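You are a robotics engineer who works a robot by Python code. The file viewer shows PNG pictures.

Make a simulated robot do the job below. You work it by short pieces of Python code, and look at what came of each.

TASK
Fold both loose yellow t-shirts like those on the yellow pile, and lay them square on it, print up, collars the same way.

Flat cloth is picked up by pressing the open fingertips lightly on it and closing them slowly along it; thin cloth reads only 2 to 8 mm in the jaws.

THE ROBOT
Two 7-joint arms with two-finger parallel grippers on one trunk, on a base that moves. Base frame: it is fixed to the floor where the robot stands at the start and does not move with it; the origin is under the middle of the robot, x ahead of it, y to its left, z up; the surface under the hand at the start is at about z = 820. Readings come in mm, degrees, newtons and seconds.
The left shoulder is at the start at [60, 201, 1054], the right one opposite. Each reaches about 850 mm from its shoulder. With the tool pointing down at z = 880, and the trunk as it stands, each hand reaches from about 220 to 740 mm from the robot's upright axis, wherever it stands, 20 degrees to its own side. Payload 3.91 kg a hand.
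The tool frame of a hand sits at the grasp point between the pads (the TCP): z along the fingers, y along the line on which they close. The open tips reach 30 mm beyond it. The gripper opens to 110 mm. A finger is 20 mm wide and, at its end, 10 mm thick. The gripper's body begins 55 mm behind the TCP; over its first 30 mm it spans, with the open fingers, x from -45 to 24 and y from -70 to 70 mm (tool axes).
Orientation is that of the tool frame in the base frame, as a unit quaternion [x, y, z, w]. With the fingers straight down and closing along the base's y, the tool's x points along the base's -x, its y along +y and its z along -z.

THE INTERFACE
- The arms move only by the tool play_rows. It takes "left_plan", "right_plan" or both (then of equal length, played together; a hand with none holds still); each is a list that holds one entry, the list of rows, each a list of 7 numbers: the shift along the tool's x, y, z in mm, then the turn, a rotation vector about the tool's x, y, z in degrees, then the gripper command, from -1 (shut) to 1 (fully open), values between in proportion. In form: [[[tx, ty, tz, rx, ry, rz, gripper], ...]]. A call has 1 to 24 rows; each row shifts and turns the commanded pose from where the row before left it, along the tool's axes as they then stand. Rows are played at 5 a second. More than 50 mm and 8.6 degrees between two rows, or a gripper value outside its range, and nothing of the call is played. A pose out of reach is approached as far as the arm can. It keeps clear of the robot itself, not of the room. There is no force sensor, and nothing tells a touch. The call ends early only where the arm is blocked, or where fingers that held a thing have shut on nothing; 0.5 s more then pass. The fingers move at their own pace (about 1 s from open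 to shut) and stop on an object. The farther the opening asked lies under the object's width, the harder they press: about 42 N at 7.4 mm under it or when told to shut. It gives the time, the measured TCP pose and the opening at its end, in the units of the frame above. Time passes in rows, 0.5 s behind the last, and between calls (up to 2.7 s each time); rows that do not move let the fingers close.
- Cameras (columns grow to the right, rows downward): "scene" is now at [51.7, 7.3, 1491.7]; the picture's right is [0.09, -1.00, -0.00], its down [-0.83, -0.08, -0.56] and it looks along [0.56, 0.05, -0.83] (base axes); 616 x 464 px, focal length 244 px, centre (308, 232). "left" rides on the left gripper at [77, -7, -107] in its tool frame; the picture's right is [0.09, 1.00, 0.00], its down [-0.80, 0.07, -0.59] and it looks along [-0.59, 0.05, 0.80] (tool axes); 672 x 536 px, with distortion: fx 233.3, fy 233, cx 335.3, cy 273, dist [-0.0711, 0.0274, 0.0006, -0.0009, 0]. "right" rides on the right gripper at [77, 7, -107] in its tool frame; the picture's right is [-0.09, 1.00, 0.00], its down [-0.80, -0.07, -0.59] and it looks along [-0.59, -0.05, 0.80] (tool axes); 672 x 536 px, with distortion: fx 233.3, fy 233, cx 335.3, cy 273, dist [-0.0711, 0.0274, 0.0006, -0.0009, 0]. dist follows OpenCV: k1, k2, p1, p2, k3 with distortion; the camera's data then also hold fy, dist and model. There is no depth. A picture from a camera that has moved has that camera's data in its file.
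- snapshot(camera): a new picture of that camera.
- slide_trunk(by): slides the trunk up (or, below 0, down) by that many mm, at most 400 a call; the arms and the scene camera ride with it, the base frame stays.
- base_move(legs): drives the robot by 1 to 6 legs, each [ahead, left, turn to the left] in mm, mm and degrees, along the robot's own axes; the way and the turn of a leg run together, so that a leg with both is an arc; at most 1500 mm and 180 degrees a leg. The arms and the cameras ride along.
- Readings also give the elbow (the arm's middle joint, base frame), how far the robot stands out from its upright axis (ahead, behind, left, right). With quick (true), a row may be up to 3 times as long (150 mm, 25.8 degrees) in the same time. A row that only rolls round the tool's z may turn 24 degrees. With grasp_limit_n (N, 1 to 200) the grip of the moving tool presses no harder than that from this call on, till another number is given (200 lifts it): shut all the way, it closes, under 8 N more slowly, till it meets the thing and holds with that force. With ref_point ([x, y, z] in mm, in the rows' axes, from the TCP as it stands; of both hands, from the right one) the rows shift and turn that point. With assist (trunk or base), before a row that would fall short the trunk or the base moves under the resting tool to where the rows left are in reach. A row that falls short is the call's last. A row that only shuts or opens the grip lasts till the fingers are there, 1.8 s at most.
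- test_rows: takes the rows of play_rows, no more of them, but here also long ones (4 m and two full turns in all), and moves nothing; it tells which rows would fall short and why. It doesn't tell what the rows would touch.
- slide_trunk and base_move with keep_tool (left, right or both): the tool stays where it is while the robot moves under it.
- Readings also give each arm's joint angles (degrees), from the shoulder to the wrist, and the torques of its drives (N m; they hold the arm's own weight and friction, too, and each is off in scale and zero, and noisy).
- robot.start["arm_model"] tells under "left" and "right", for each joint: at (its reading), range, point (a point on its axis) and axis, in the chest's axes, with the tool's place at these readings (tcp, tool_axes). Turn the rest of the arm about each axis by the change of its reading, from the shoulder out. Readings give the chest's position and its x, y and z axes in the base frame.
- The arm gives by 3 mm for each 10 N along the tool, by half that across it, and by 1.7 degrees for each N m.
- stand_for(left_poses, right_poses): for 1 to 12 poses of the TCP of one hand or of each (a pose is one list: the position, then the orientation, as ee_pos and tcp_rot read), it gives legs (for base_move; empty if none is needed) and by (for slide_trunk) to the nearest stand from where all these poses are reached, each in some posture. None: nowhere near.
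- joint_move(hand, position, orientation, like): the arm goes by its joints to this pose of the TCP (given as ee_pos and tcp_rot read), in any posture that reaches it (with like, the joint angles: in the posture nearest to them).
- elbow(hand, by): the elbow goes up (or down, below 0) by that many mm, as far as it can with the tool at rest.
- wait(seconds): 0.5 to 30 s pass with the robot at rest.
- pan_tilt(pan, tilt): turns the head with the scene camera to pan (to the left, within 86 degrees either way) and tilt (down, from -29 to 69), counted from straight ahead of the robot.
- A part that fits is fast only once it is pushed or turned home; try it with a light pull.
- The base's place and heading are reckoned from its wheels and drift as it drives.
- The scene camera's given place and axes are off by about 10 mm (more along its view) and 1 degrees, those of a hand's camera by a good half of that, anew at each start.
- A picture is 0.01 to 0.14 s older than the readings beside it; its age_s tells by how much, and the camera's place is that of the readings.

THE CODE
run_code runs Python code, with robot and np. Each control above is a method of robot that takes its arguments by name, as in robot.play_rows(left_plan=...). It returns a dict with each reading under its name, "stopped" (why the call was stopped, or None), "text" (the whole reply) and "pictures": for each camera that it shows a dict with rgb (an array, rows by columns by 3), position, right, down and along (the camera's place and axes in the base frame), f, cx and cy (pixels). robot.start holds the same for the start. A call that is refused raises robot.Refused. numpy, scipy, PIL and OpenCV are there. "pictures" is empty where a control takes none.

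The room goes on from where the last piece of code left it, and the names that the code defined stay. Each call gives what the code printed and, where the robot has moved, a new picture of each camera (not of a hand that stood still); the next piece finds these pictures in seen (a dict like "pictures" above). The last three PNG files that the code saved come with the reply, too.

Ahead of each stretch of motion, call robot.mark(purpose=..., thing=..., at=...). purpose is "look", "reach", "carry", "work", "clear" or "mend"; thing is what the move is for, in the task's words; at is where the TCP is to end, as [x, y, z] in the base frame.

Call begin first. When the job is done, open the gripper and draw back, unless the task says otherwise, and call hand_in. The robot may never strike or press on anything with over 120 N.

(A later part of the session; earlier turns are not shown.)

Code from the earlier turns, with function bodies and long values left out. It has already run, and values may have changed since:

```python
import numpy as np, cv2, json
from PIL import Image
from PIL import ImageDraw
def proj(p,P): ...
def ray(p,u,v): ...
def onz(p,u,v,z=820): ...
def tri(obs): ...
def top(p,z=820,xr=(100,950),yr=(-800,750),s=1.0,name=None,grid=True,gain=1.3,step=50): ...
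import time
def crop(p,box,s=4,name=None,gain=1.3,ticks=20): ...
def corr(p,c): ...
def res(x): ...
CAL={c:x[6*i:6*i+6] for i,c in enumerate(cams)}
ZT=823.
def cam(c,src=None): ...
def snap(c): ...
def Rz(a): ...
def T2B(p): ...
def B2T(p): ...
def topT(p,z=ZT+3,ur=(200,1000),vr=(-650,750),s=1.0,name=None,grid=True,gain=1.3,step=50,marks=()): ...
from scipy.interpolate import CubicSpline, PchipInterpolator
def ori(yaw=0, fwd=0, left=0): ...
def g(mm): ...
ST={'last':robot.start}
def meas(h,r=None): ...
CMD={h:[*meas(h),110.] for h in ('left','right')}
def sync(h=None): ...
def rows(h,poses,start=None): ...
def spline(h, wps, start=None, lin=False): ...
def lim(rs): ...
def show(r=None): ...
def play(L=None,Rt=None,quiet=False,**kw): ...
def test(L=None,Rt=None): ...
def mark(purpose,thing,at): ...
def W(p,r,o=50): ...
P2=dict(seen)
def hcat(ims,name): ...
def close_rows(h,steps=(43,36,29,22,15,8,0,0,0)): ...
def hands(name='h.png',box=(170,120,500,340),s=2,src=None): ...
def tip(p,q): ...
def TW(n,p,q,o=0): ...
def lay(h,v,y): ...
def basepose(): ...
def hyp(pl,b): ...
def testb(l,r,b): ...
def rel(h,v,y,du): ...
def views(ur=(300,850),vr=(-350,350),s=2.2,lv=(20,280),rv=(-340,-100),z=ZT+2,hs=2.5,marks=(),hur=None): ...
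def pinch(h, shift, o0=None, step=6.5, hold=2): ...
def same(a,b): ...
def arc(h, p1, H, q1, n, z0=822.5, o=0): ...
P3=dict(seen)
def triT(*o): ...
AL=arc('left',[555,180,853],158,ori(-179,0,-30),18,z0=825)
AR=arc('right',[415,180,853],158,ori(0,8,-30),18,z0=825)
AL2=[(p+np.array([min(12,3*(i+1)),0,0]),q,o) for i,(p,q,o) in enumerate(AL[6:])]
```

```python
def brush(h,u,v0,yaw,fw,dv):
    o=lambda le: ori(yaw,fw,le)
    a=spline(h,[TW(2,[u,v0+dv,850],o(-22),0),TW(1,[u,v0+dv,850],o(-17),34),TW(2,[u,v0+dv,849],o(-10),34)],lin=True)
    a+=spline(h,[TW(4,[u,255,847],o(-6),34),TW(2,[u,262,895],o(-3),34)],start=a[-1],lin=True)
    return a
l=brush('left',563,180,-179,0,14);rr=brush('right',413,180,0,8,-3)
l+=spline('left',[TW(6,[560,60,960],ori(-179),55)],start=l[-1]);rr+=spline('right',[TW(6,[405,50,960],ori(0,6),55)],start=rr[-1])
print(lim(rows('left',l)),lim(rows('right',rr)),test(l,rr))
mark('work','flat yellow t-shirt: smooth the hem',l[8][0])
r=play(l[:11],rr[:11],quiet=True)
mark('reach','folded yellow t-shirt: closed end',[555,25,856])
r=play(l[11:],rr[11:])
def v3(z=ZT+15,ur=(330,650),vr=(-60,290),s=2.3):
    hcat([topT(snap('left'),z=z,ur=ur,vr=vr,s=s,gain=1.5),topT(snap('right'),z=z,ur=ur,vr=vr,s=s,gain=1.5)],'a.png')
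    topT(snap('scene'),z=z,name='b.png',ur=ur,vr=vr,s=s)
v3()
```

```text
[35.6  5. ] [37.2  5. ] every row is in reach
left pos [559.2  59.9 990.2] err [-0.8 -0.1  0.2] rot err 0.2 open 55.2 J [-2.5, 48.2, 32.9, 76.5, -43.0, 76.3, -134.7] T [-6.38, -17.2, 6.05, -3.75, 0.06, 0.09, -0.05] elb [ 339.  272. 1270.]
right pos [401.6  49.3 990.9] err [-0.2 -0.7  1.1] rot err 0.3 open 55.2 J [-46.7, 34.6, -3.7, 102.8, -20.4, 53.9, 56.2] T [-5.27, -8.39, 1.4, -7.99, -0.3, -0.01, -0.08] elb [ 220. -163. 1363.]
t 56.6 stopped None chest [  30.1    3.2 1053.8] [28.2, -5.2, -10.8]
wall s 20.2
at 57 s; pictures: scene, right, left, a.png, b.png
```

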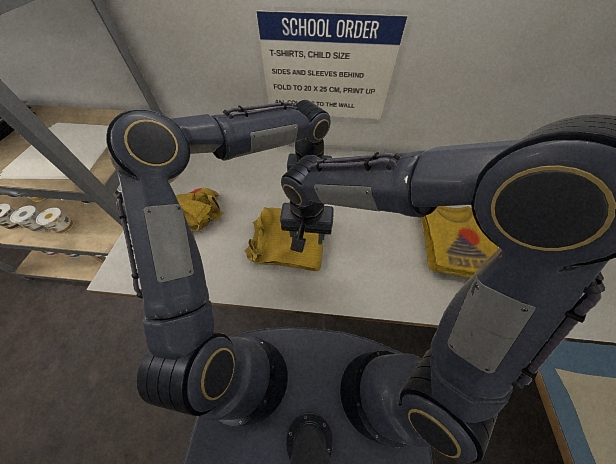

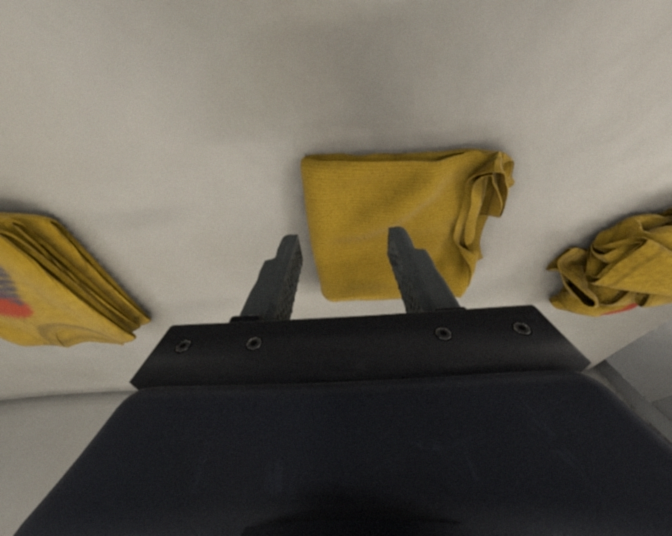

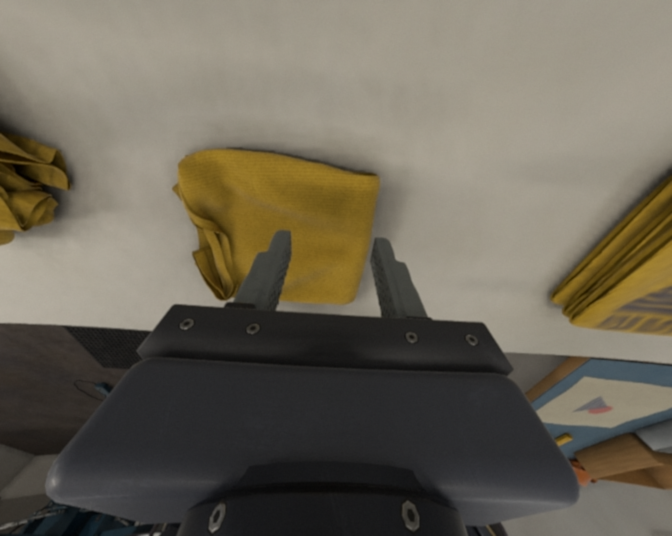

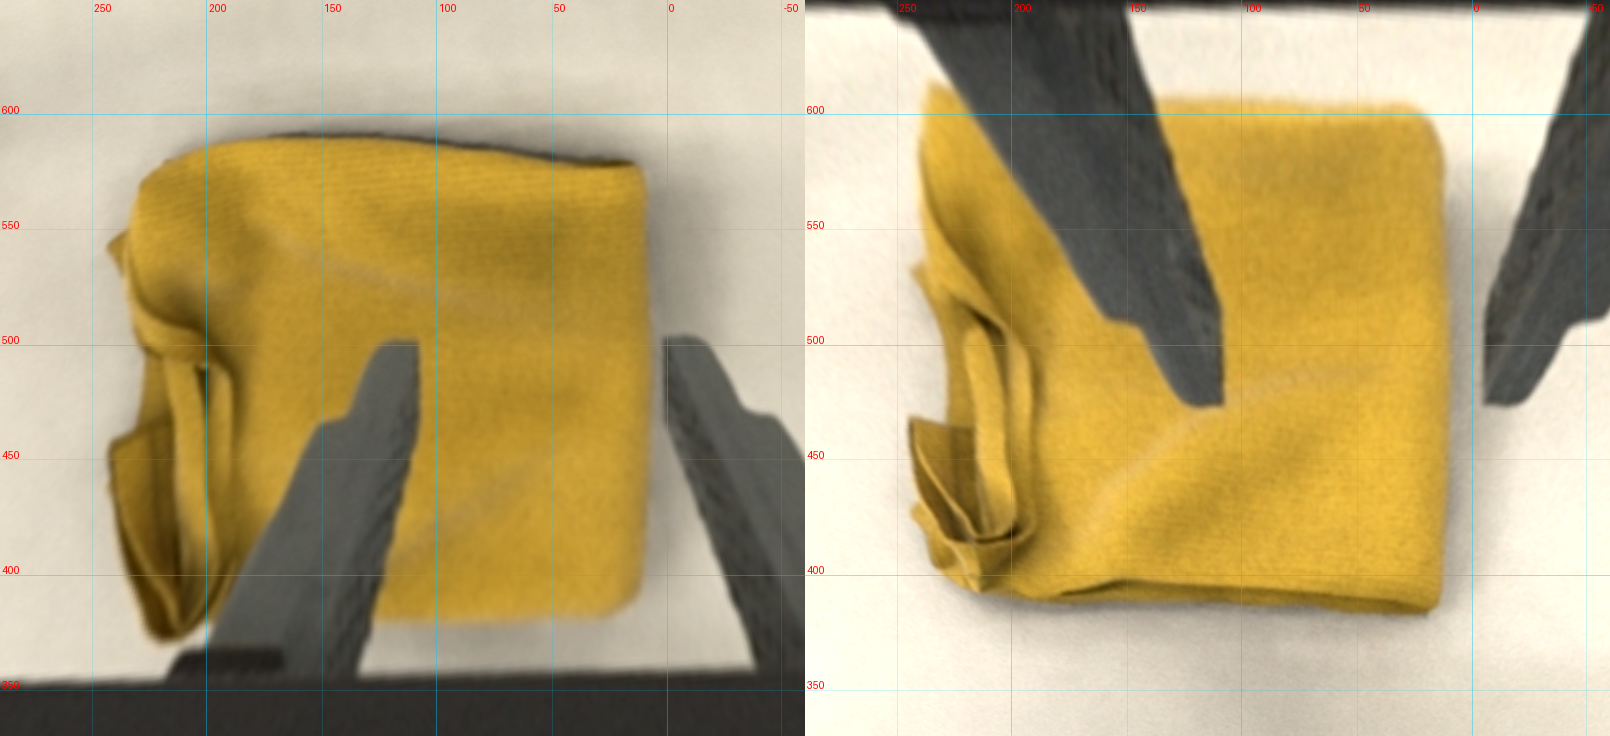

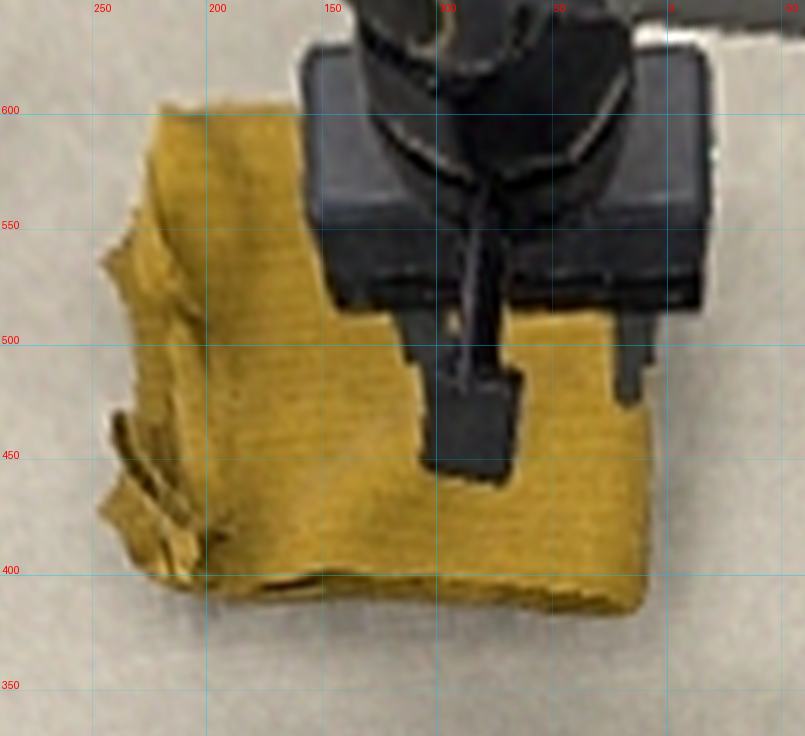

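```python
Lc,Sc,Rc=cam('left'),cam('scene'),cam('right')
hcat([crop(seen['left'],(160,140,270,310),6,gain=1.7,ticks=10),crop(seen['right'],(430,135,540,305),6,gain=1.7,ticks=10)],'a.png')
# height map by plane sweep of the two hand cameras
def sweep(pa,pb,ur,vr,zs,s=1.0,win=15):
    C=[]
    for z in zs:
        a=np.asarray(topT(pa,z=z,ur=ur,vr=vr,s=s,grid=False,gain=1),float).mean(2);b=np.asarray(topT(pb,z=z,ur=ur,vr=vr,s=s,grid=False,gain=1),float).mean(2)
        f=lambda x:cv2.blur(x,(win,win))
        a=cv2.GaussianBlur(a,(0,0),1.2);b=cv2.GaussianBlur(b,(0,0),1.2)
        ma,mb=f(a),f(b);C.append((f(a*b)-ma*mb)/np.sqrt(np.maximum(f(a*a)-ma*ma,1)*np.maximum(f(b*b)-mb*mb,1)))
    C=np.array(C);return np.array(zs)[C.argmax(0)],C.max(0)
Z,Cc=sweep(Lc,Rc,(370,600),(0,260),np.arange(824,880,2),win=21)
for u in range(580,380,-15): print(u,[int(Z[600-u,260-v]) if Cc[600-u,260-v]>.8 else 0 for v in range(245,0,-15)])
print(list(range(245,0,-15)))
```

```text
580 [0, 0, 0, 0, 0, 0, 0, 0, 0, 0, 0, 0, 0, 0, 0, 0, 842]
565 [836, 856, 866, 876, 0, 0, 0, 0, 0, 860, 862, 862, 868, 866, 866, 0, 832]
550 [848, 0, 0, 0, 862, 0, 0, 0, 0, 0, 856, 0, 0, 862, 0, 858, 832]
535 [828, 856, 862, 0, 0, 0, 0, 0, 0, 0, 0, 862, 860, 836, 0, 0, 838]
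520 [828, 834, 874, 0, 834, 0, 0, 0, 0, 0, 0, 0, 0, 836, 0, 0, 848]
505 [828, 846, 878, 0, 846, 0, 0, 0, 0, 0, 0, 842, 844, 0, 0, 0, 824]
490 [824, 840, 834, 0, 832, 852, 0, 0, 0, 842, 860, 0, 876, 878, 0, 854, 0]
475 [846, 838, 834, 0, 824, 856, 0, 0, 0, 854, 824, 824, 0, 0, 0, 878, 0]
460 [846, 878, 878, 854, 0, 848, 852, 0, 824, 0, 0, 0, 0, 848, 0, 870, 860]
445 [844, 850, 846, 842, 844, 0, 0, 0, 0, 0, 0, 824, 854, 842, 0, 866, 840]
430 [844, 856, 860, 850, 828, 0, 0, 0, 0, 0, 0, 0, 0, 0, 0, 858, 834]
415 [836, 854, 862, 0, 0, 0, 0, 0, 0, 0, 858, 0, 0, 0, 0, 848, 836]
400 [840, 848, 0, 0, 0, 0, 0, 0, 0, 0, 0, 0, 0, 824, 0, 0, 834]
385 [840, 846, 852, 0, 0, 0, 0, 0, 0, 840, 838, 834, 828, 826, 836, 836, 834]
[245, 230, 215, 200, 185, 170, 155, 140, 125, 110, 95, 80, 65, 50, 35, 20, 5]
at 57 s; pictures: a.png
```

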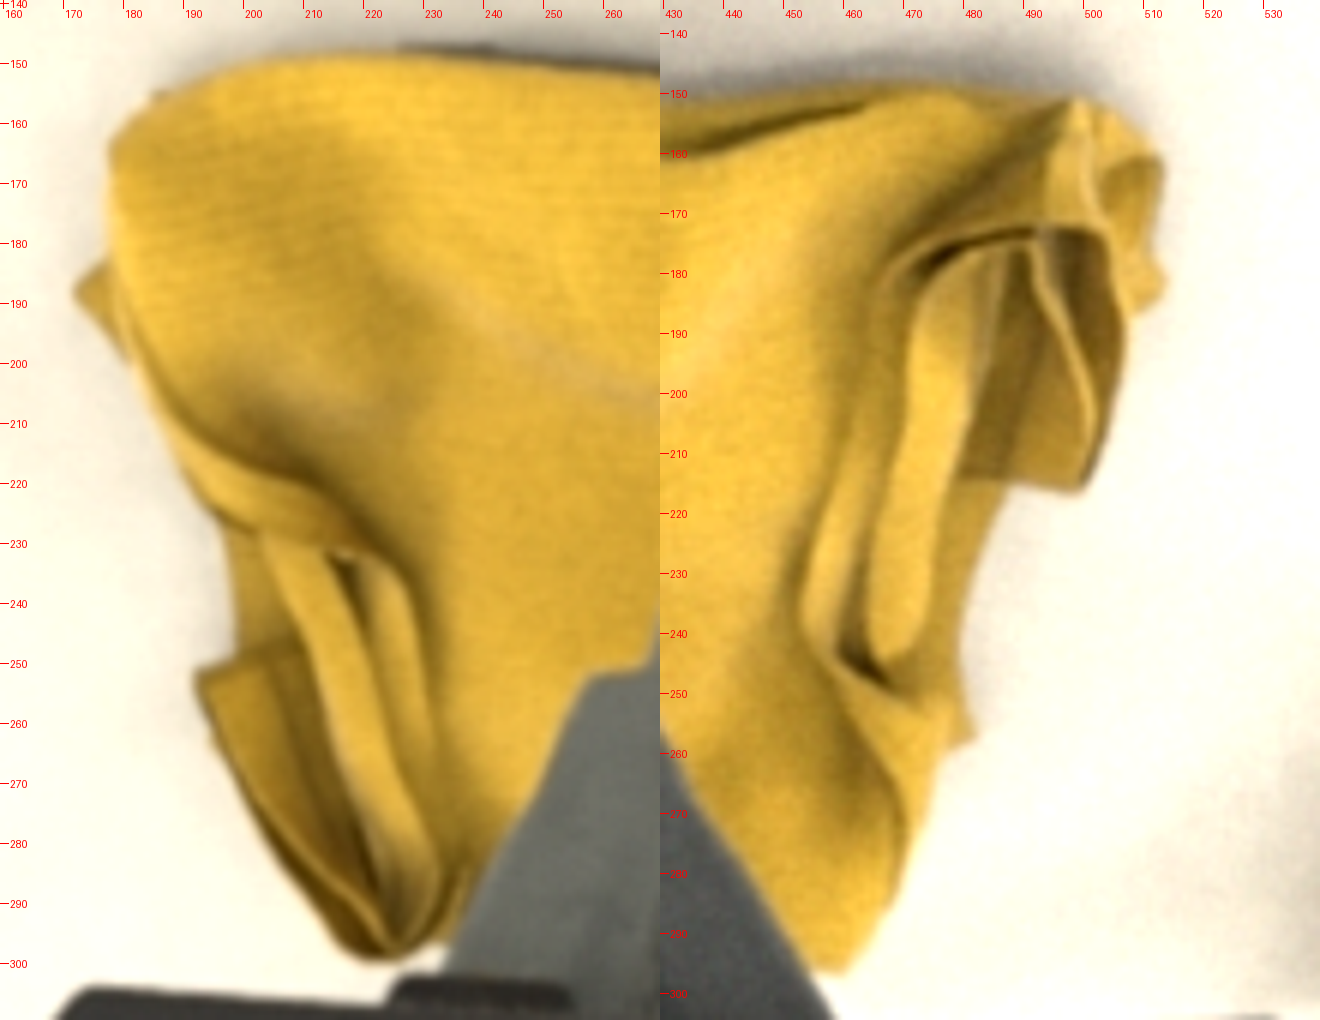

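```python
for a,b in [((192,251),(500,216)),((224,298),(492,173)),((220,232),(461,245)),((227,238),(454,238)),((172,188),(482,257)),((178,164),(460,296)),((378,176),(325,297)),((352,301),(303,157))]:
    print(triT((Lc,*a),(Rc,*b)))
```

```text
(array([463.5, 238. , 845.2]), np.float64(0.8))
(array([403.8, 197.4, 866.4]), np.float64(0.3))
(array([497.5, 195.1, 851. ]), np.float64(3.1))
(array([488.8, 187.3, 847.9]), np.float64(1.5))
(array([539.9, 250.5, 828.1]), np.float64(0.5))
(array([577.6, 212.4, 866.4]), np.float64(1.4))
(array([580.5,  16.8, 849.9]), np.float64(1.8))
(array([386. ,  15.3, 833.2]), np.float64(1.7))
at 57 s; pictures: none, as the robot has not moved
```

```python
hcat([crop(seen['left'],(480,330,672,480),4,gain=1.8),crop(P2['scene'],(490,310,616,464),5,gain=1.6)],'a.png')
crop(P3['right'],(480,0,672,420),3,'b.png',gain=2.2)
pr=corr(P3['right'],CAL['right'])
for uv in [(526,55),(560,35),(590,26),(611,45),(607,78),(578,180),(550,202),(524,210)]:
    print(uv,[np.round(B2T(onz(pr,*uv,z)))[:2] for z in (100,200,300)])
S2=corr(P2['scene'],CAL['scene'])
for uv in [(521,338),(560,462),(615,347)]:
    print(uv,[np.round(B2T(onz(S2,*uv,z)))[:2] for z in (823,750,650)])
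```

```text
(526, 55) [array([-106., -199.]), array([ -55., -212.]), array([  -4., -225.])]
(560, 35) [array([-183., -202.]), array([-125., -214.]), array([ -66., -227.])]
(590, 26) [array([-247., -183.]), array([-182., -197.]), array([-117., -212.])]
(611, 45) [array([-304., -112.]), array([-234., -134.]), array([-163., -155.])]
(607, 78) [array([-318.,  -32.]), array([-246.,  -62.]), array([-174.,  -91.])]
(578, 180) [array([-302.,  288.]), array([-232.,  226.]), array([-161.,  164.])]
(550, 202) [array([-213.,  348.]), array([-152.,  280.]), array([-90., 212.])]
(524, 210) [array([-115.,  347.]), array([-63., 279.]), array([-12., 211.])]
(521, 338) [array([ 255., -518.]), array([ 274., -576.]), array([ 299., -654.])]
(560, 462) [array([  18., -509.]), array([  11., -565.]), array([   2., -642.])]
(615, 347) [array([ 257., -745.]), array([ 276., -827.]), array([ 302., -939.])]
at 57 s; pictures: a.png, b.png
```

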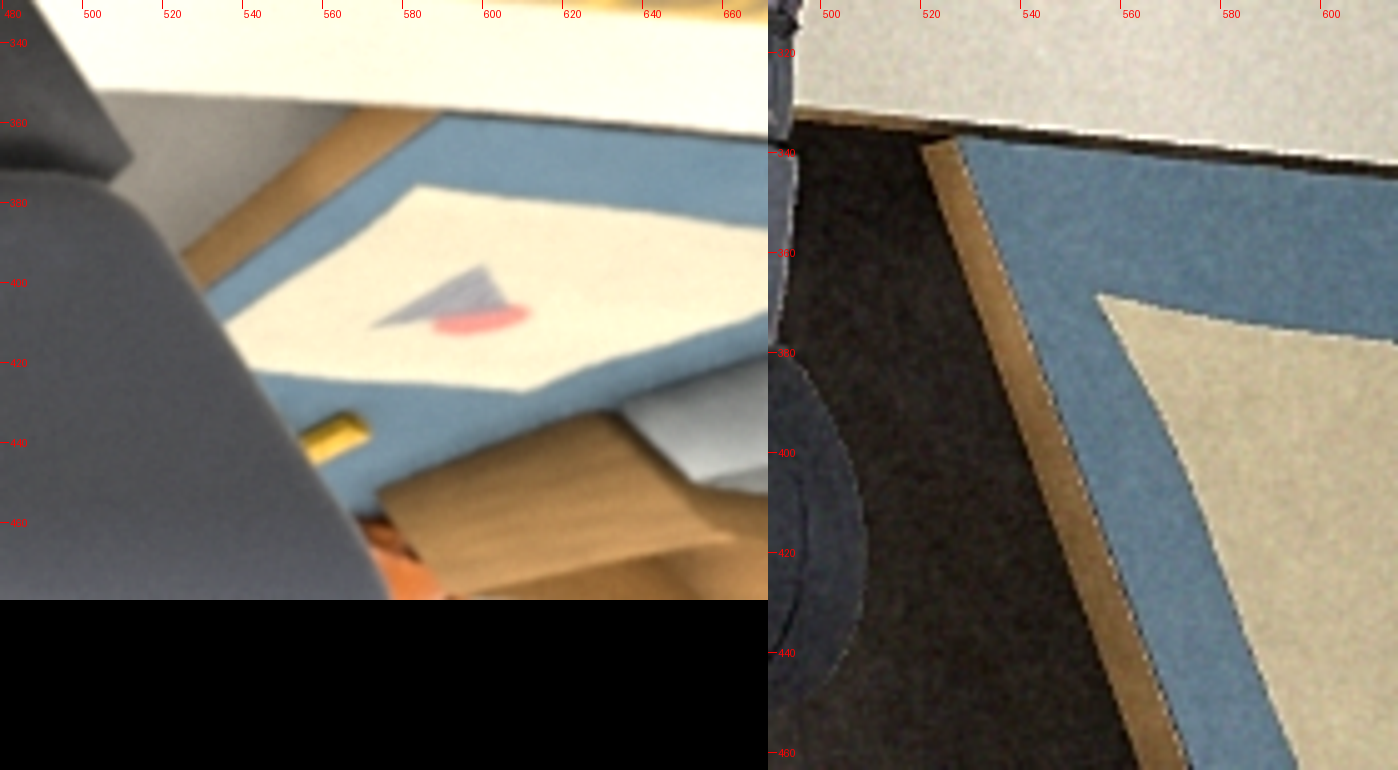

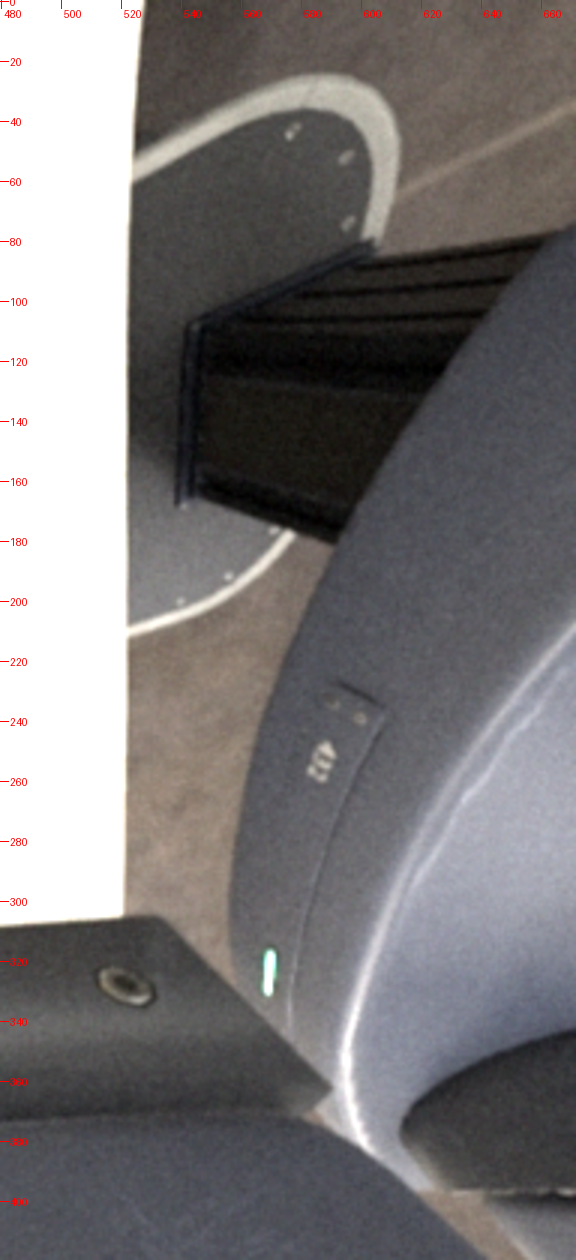

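```python
ql=ori(-179,0,5);qr=ori(0,4,5)
l=spline('left',[TW(3,[557,22,875],ql,48),TW(2,[556,19,838],ql,48),TW(2,[556,19,822.5],ql,48),TW(1,[556,19,822.5],ql,48)])
rr=spline('right',[TW(3,[411,24,875],qr,48),TW(2,[412,22,838],qr,48),TW(2,[412,22,822.5],qr,48),TW(1,[412,22,822.5],qr,48)])
print(lim(rows('left',l)),lim(rows('right',rr)),test(l,rr))
# later path, tested with the base where it will be
def pair(c,yaw,z,fwd,d=72,o=0,dl=0,dr=0):
    a=Rz(yaw).apply([d,0,0]); q1=ori(-180+yaw,fwd+dl);q2=ori(yaw,fwd+dr)
    return (tip(np.r_[c,z]+a,q1),q1,o),(tip(np.r_[c,z]-a,q2),q2,o)
A=[pair([484,40],0,1000,0,dr=4),pair([500,0],30,1110,10),pair([620,-208],90,1135,32),pair([412,-208],90,898,32)]
print(test([l[-1]]+[a[0] for a in A],[rr[-1]]+[a[1] for a in A]))
mark('reach','folded yellow t-shirt: closed end',l[-1][0])
r=play(l,rr)
hands('h0.png',box=(230,150,450,320),s=3)
```

```text
[37.7  1.7] [35.2  1.8] every row is in reach
every row is in reach
left pos [555.6  14.9 856.2] err [-0.4 -1.5  3.8] rot err 0.4 open 47.4 J [-7.8, 64.0, 26.1, 76.6, -52.7, 66.3, -124.1] T [-6.03, -13.73, 3.25, -1.63, 0.09, -0.23, 0.05] elb [ 388.  217. 1207.]
right pos [410.   18.6 855.1] err [ 0.1 -0.7  2.8] rot err 0.3 open 47.1 J [-36.7, 47.6, -6.5, 111.8, -22.2, 26.9, 52.0] T [-4.59, -7.63, 1.75, -4.4, -0.12, -0.17, -0.15] elb [ 288. -137. 1319.]
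t 58.4 stopped None chest [  29.4    2.5 1053.7] [28.2, -5.3, -10.8]
wall s 26.1
at 58 s; pictures: scene, right, left, h0.png
```

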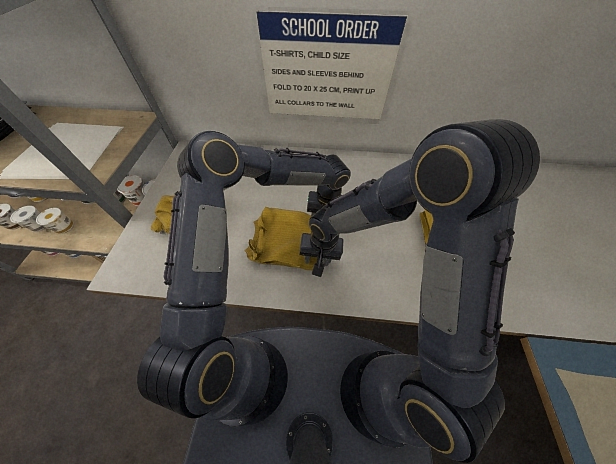

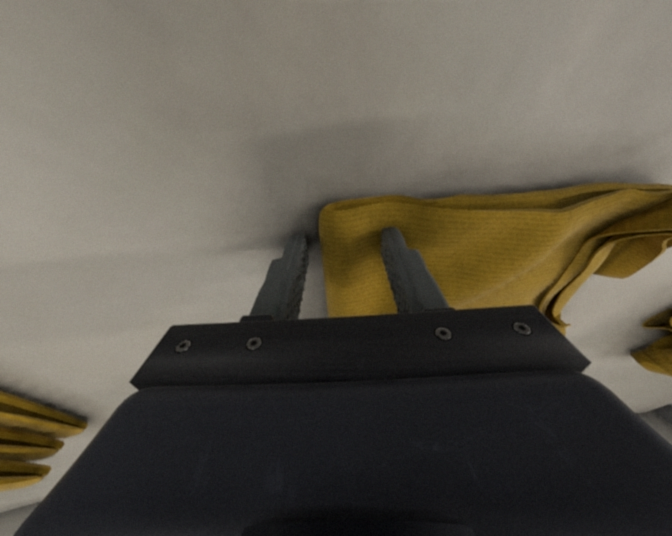

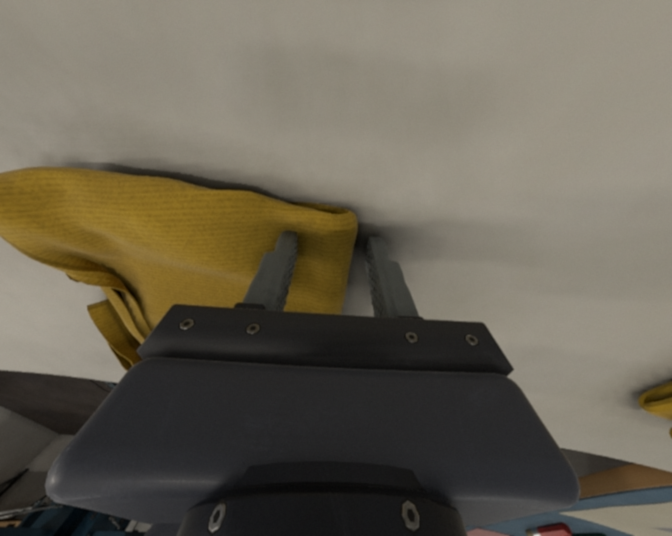

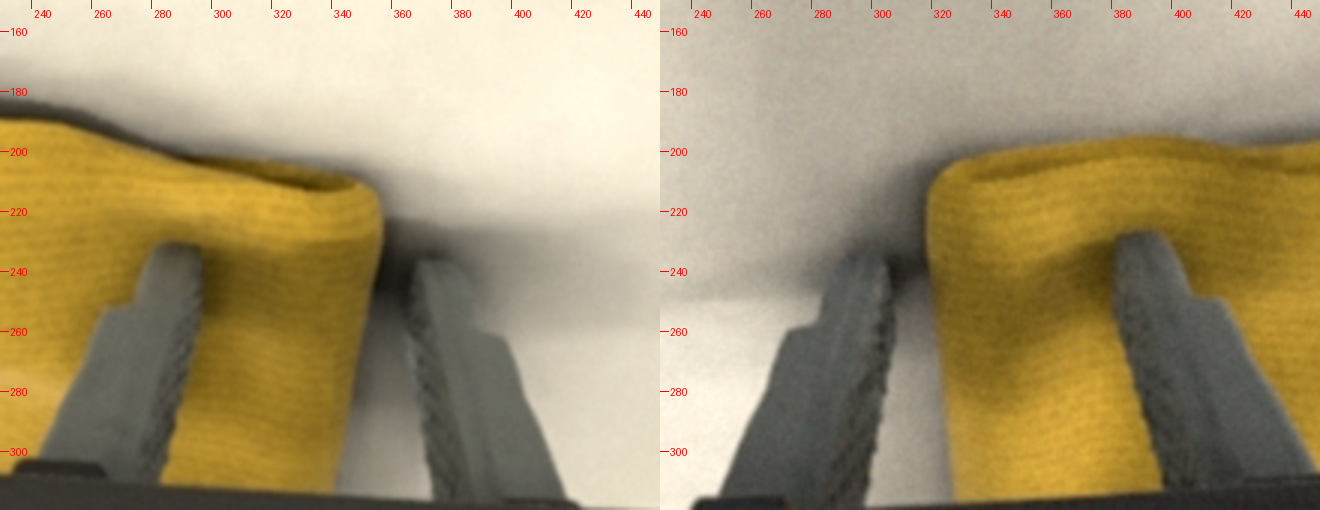

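```python
l,rr=same(pinch('left',[0,14,0],step=7),pinch('right',[0,14,0],step=7))
r=play(l,rr)
hands('h0.png',box=(230,150,450,320),s=3)
```

```text
left pos [555.2  27.1 858. ] err [-0.8 -3.3  5.6] rot err 0.1 open 6.9 J [-6.2, 62.7, 26.2, 78.0, -52.6, 65.6, -125.3] T [-2.71, -13.09, 1.11, -0.94, -0.57, 0.04, 0.06] elb [ 387.  227. 1211.]
right pos [411.   31.8 857. ] err [ 1.  -1.6  4.7] rot err 0.4 open 7.5 J [-38.3, 48.6, -6.3, 110.1, -21.6, 28.0, 53.1] T [-5.0, -6.57, 1.87, -3.12, 0.07, -0.26, -0.1] elb [ 287. -128. 1318.]
t 60.4 stopped None chest [  28.9    2.2 1053.5] [28.2, -5.3, -10.8]
wall s 85.2
at 61 s; pictures: scene, right, left, h0.png
```

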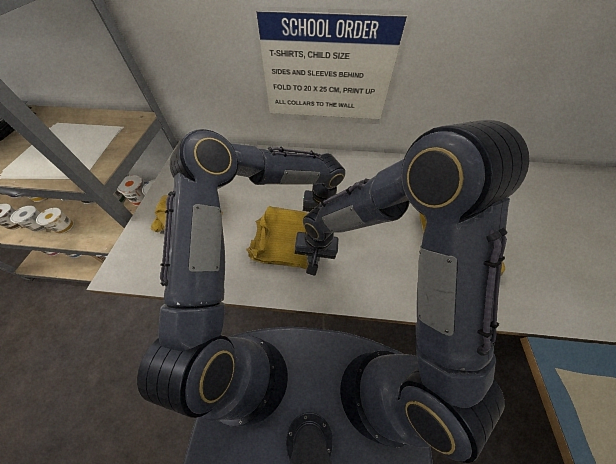

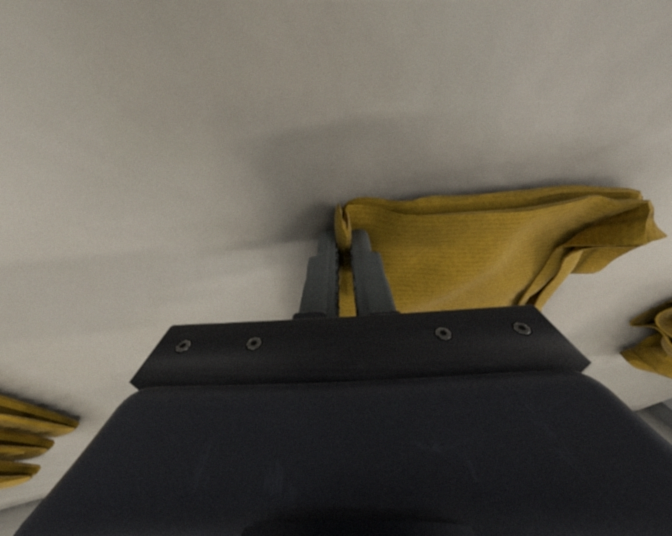

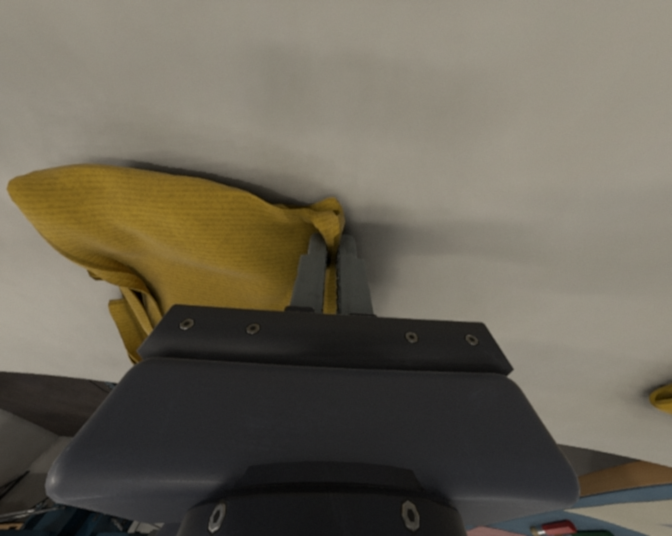

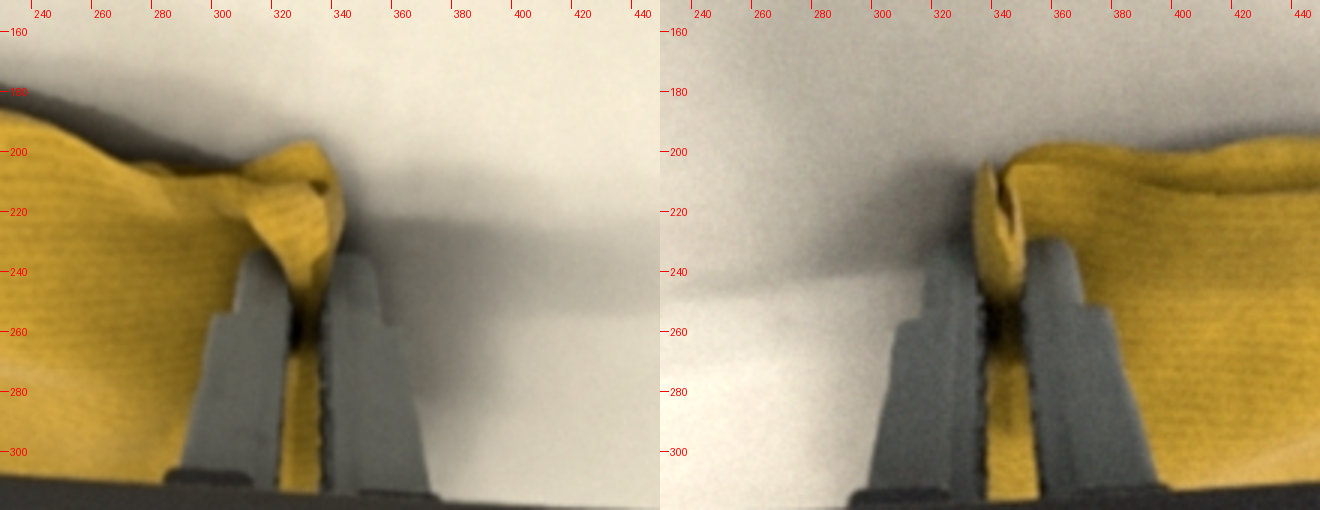

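```python
def pairpath(wps,d=72):
    # wps rows: (n, cu, cv, z, yaw, fwd, lean, dr); first has n=0
    t=np.cumsum([w[0] for w in wps]);X=PchipInterpolator(t,np.array([w[1:] for w in wps],float))(np.arange(1,t[-1]+1))
    Lp=[];Rp=[]
    for cu,cv,z,yaw,fwd,lean,dr in X:
        a=Rz(yaw).apply([d,0,0]);q1=ori(-179+yaw*89/90,fwd,lean);q2=ori(yaw,fwd+dr,lean)
        Lp.append((tip(np.array([cu,cv,z])+a,q1),q1,0));Rp.append((tip(np.array([cu,cv,z])-a,q2),q2,0))
    return Lp,Rp
l,rr=pairpath([(0,484,34.5,823,0,0,5,4),(2,484,37,850,0,0,4,4),(7,488,75,1065,0,0,0,4),(7,540,-30,1120,42,14,0,2),(8,625,-205,1140,90,30,0,0)])
print(lim(rows('left',l)),lim(rows('right',rr)),test(l,rr))
mark('carry','folded yellow t-shirt: to the pile',[412,-408,920])
r=play(l,rr)
```

```text
[39.3  8.3] [39.3  8.3] every row is in reach
left pos [ 609.4 -133.8 1165.4] err [-0.6 -0.8 -0.6] rot err 0.1 open 6.3 J [-39.3, 56.1, 16.6, 41.0, -49.5, 79.8, -40.2] T [-5.91, -19.33, 2.53, -4.95, -0.58, -0.36, 0.11] elb [ 304.  102. 1292.]
right pos [ 609.  -277.9 1165.7] err [-1.  -0.9 -0.3] rot err 0.2 open 6.9 J [-4.5, 18.0, -1.2, 76.0, -22.3, 57.2, -84.7] T [-6.02, -9.18, 3.04, -9.47, -0.41, -0.5, -0.16] elb [ 192. -302. 1359.]
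t 66.8 stopped None chest [  30.2    1.5 1053.6] [28.2, -5.3, -10.8]
wall s 160.5
at 67 s; pictures: scene, right, left
```

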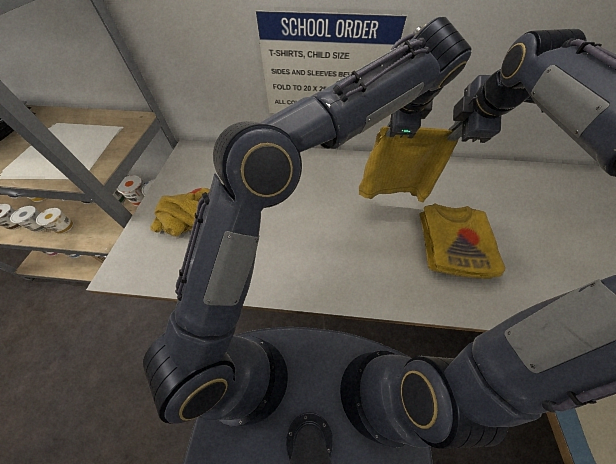

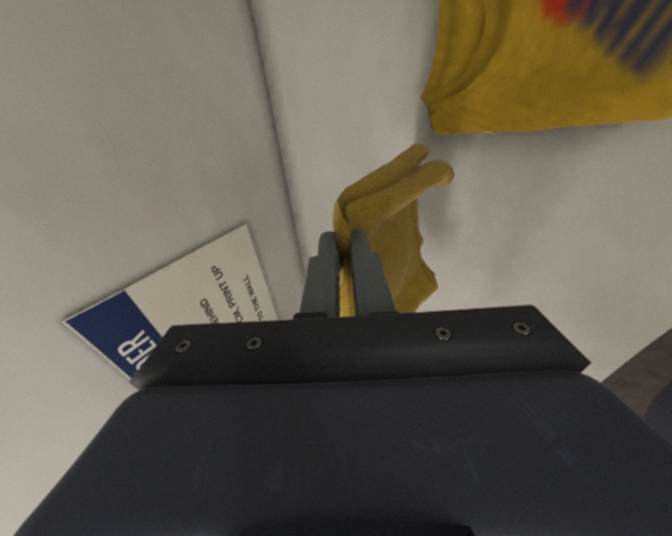

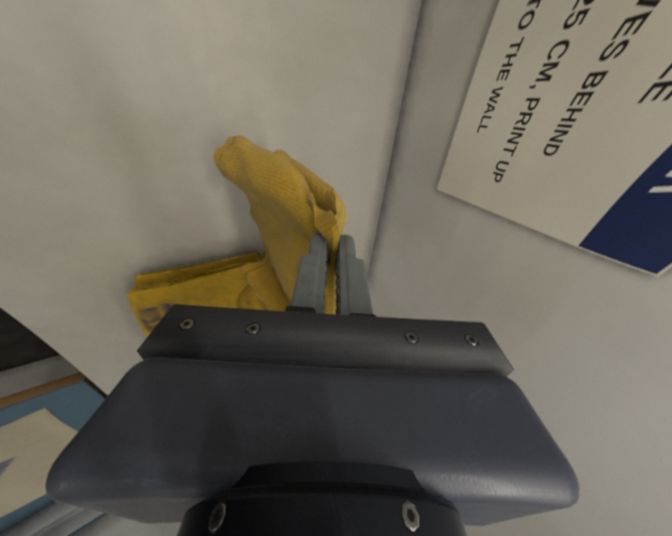

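```python
def front(p,u0,vr,zr,s=2.5,name=None,gain=1.5,step=50):
    zs=np.arange(zr[1],zr[0],-1/s); vs=np.arange(vr[1],vr[0],-1/s)
    V,Z=np.meshgrid(vs,zs)
    P=T2B(np.stack([np.full_like(V,u0),V,Z],-1).reshape(-1,3)).reshape(V.shape+(3,))
    uv=np.nan_to_num(proj(p,P).astype(np.float32),nan=-10)
    I=Image.fromarray(np.clip(cv2.remap(p['rgb'],uv[...,0],uv[...,1],cv2.INTER_CUBIC)*gain,0,255).astype(np.uint8));D=ImageDraw.Draw(I,'RGBA')
    for z in range(int(np.ceil(zr[0]/step)*step),int(zr[1]),step):
        r_=(zr[1]-z)*s; D.line([(0,r_),(I.width,r_)],fill=(0,200,255,70)); D.text((2,r_-11),str(z),fill=(255,0,0,255))
    for y in range(int(np.ceil(vr[0]/step)*step),int(vr[1]),step):
        c=(vr[1]-y)*s; D.line([(c,0),(c,I.height)],fill=(0,200,255,70)); D.text((c+2,2),str(y),fill=(255,0,0,255))
    if name: I.save(name)
    return I
front(cam('scene'),625,(-380,-40),(840,1200),name='a.png')
hcat([crop(seen['left'],(190,110,380,320),4,gain=1.7),crop(seen['right'],(300,110,490,320),4,gain=1.7)],'b.png')
```

```text
at 67 s; pictures: a.png, b.png
```

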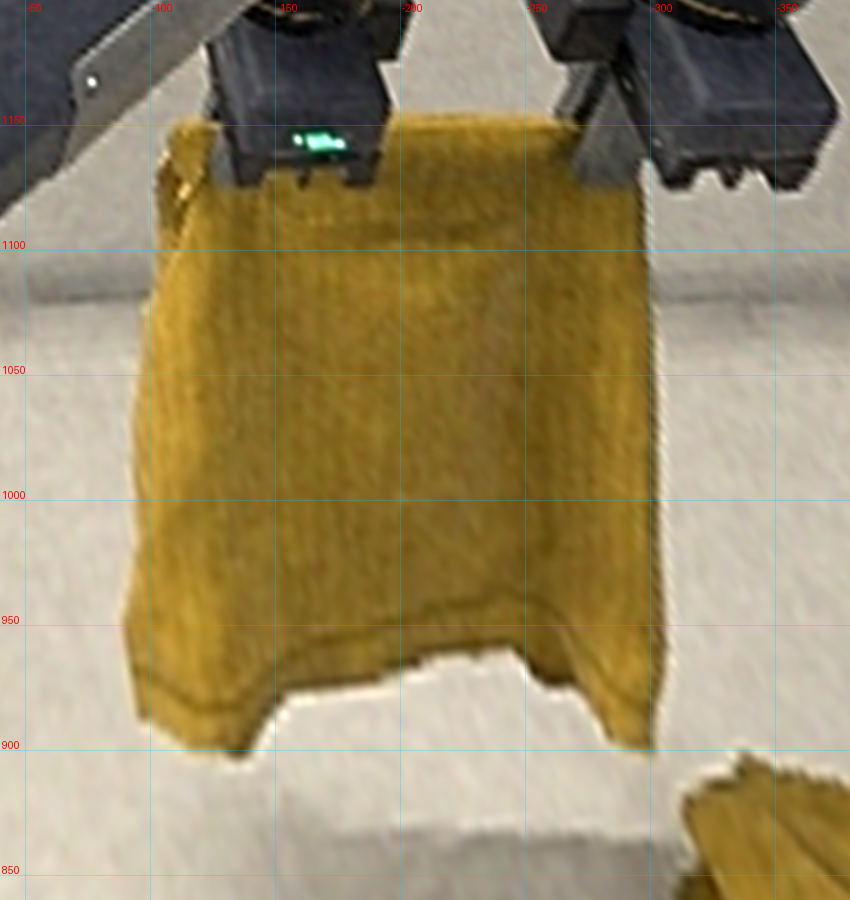

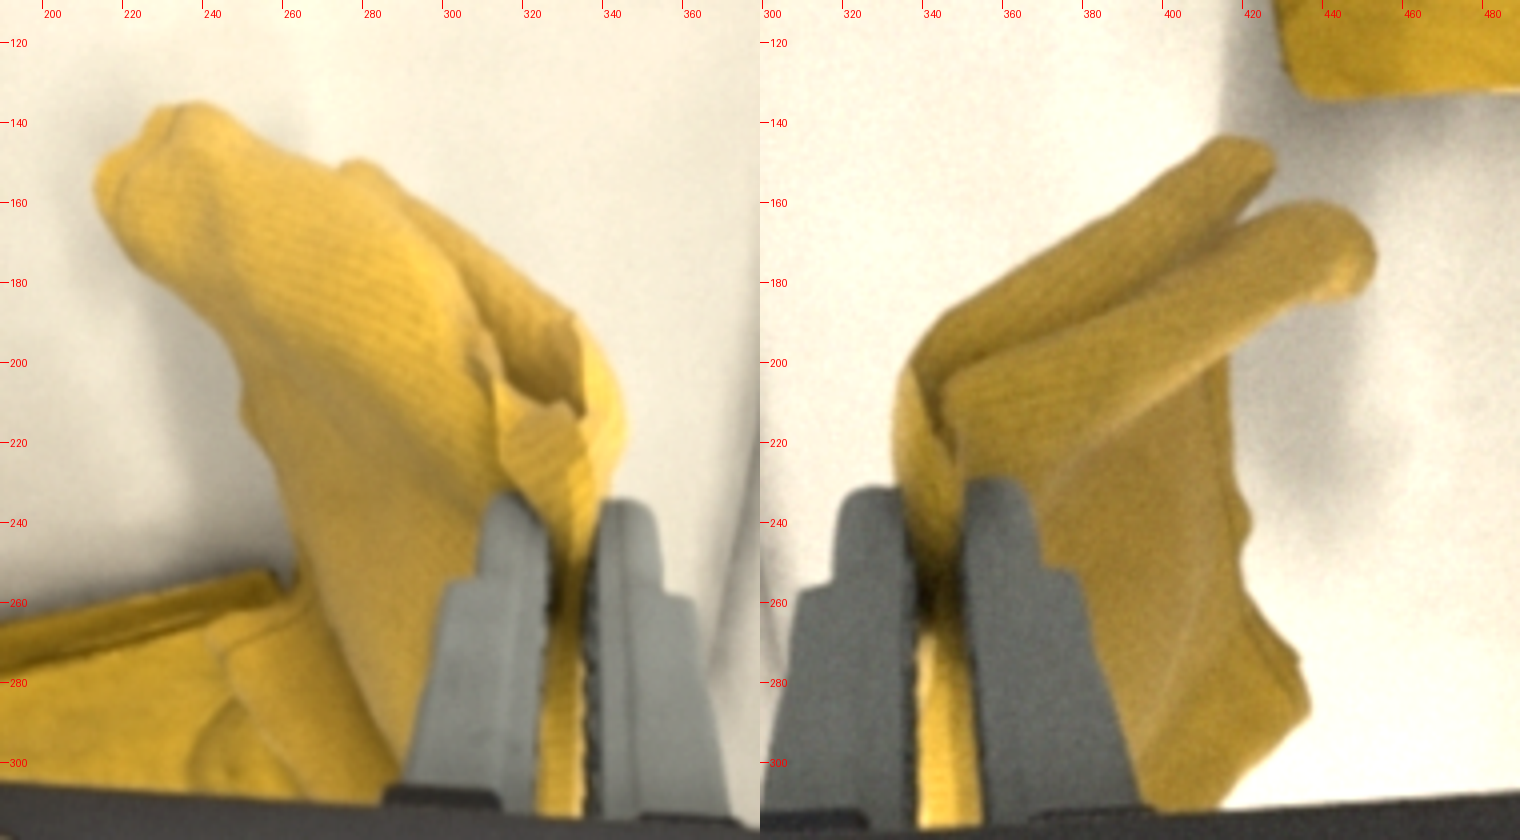

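```python
mark('carry','folded yellow t-shirt: to the pile',[610,-410,1166])
def bmove(legs,**kw):
    t0=time.time();before={h:(CMD[h][0]-meas(h)[0]) for h in CMD}
    r=robot.base_move(legs=legs,**kw);ST['last']=r;sync();show();print('wall',time.time()-t0)
    if r['stopped']: print(r['text'])
    return r
r=bmove([[0,-205,0]])
Sx=snap('scene')
hcat([topT(Sx,z=878,ur=(330,720),vr=(-560,-250),s=2.4),topT(snap('left'),z=878,ur=(330,720),vr=(-560,-250),s=2.4),topT(snap('right'),z=878,ur=(330,720),vr=(-560,-250),s=2.4)],'a.png')
front(Sx,625,(-580,-240),(840,1200),name='b.png')
```

```text
left pos [ 608.3 -337.2 1165.3] err [0. 0. 0.] rot err 0.0 open 6.3 J [-39.4, 56.1, 16.6, 40.9, -49.5, 79.9, -40.2] T [-5.77, -19.96, 2.19, -4.35, -0.62, -0.42, 0.11] elb [ 304. -100. 1292.]
right pos [ 607.9 -481.3 1165.4] err [0. 0. 0.] rot err 0.0 open 6.9 J [-4.4, 18.0, -1.3, 76.0, -22.3, 57.2, -84.8] T [-6.21, -9.45, 2.99, -9.58, -0.44, -0.47, -0.11] elb [ 191. -504. 1359.]
t 68.8 stopped None chest [  29.2 -201.5 1053.6] [-9.9, -200.3, -10.7]
wall 50.99942708015442
at 69 s; pictures: scene, right, left, b.png
```

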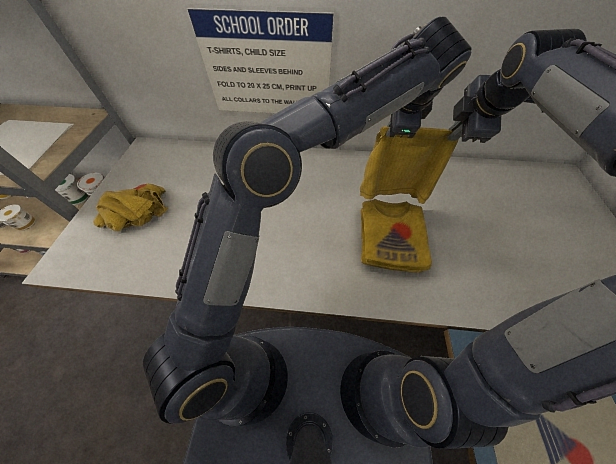

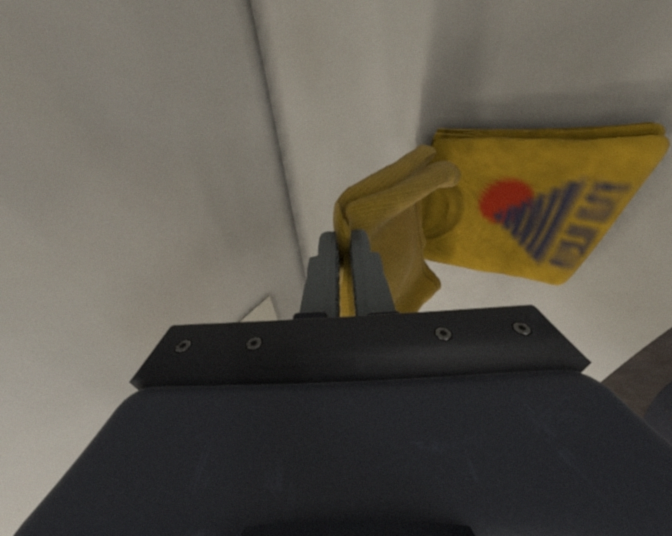

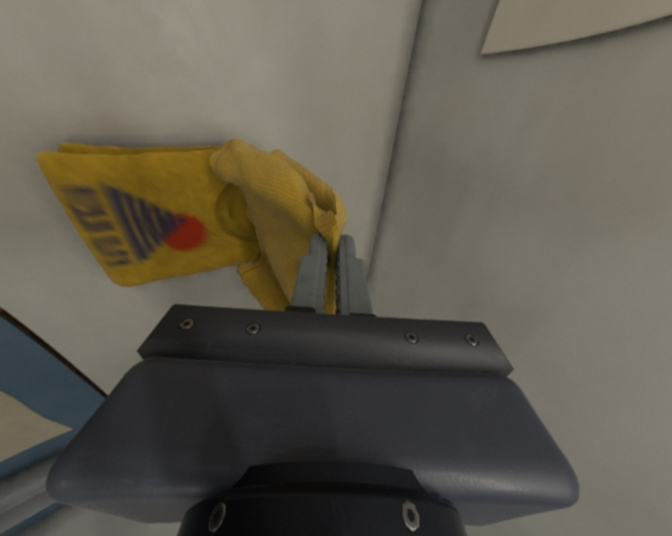

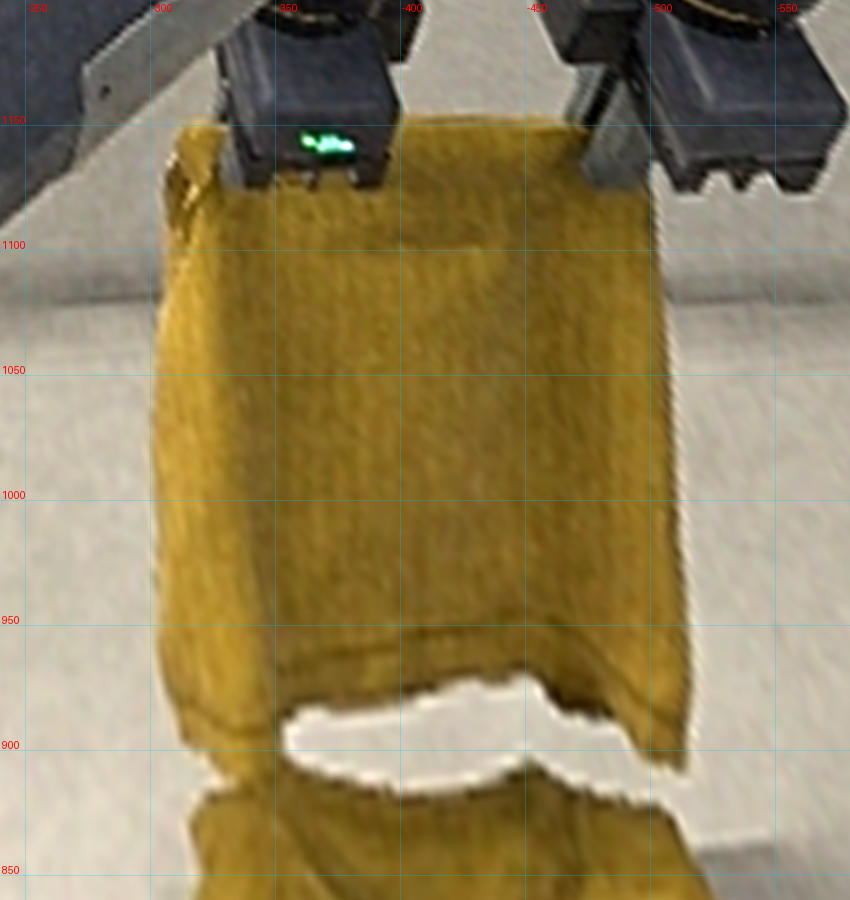

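```python
Sx=cam('scene')
hcat([topT(Sx,z=872,ur=(330,720),vr=(-540,-280),s=2.2),topT(cam('left'),z=872,ur=(330,720),vr=(-540,-280),s=2.2),topT(cam('right'),z=872,ur=(330,720),vr=(-540,-280),s=2.2)],'a.png')
Lc,Rc=cam('left'),cam('right')
print('sun',triT((Lc,186,232),(Rc,507,199),(Sx,401.5,231)))
print('tri corners',triT((Lc,103,186),(Rc,539,264)),triT((Lc,143,261),(Rc,584,181)))
print('hem corners',triT((Lc,216,156),(Rc,440,286)),triT((Lc,275,310),(Rc,458,176)))
```

```text
sun (array([ 517.3, -433.5,  879. ]), np.float64(3.8))
tri corners (array([ 452.5, -354.8,  893.9]), np.float64(1.8)) (array([ 452.2, -465.1,  888.4]), np.float64(3.9))
hem corners (array([ 572.8, -316. ,  949. ]), np.float64(4.8)) (array([ 587.4, -495.6, 1033.8]), np.float64(24.0))
at 69 s; pictures: a.png
```

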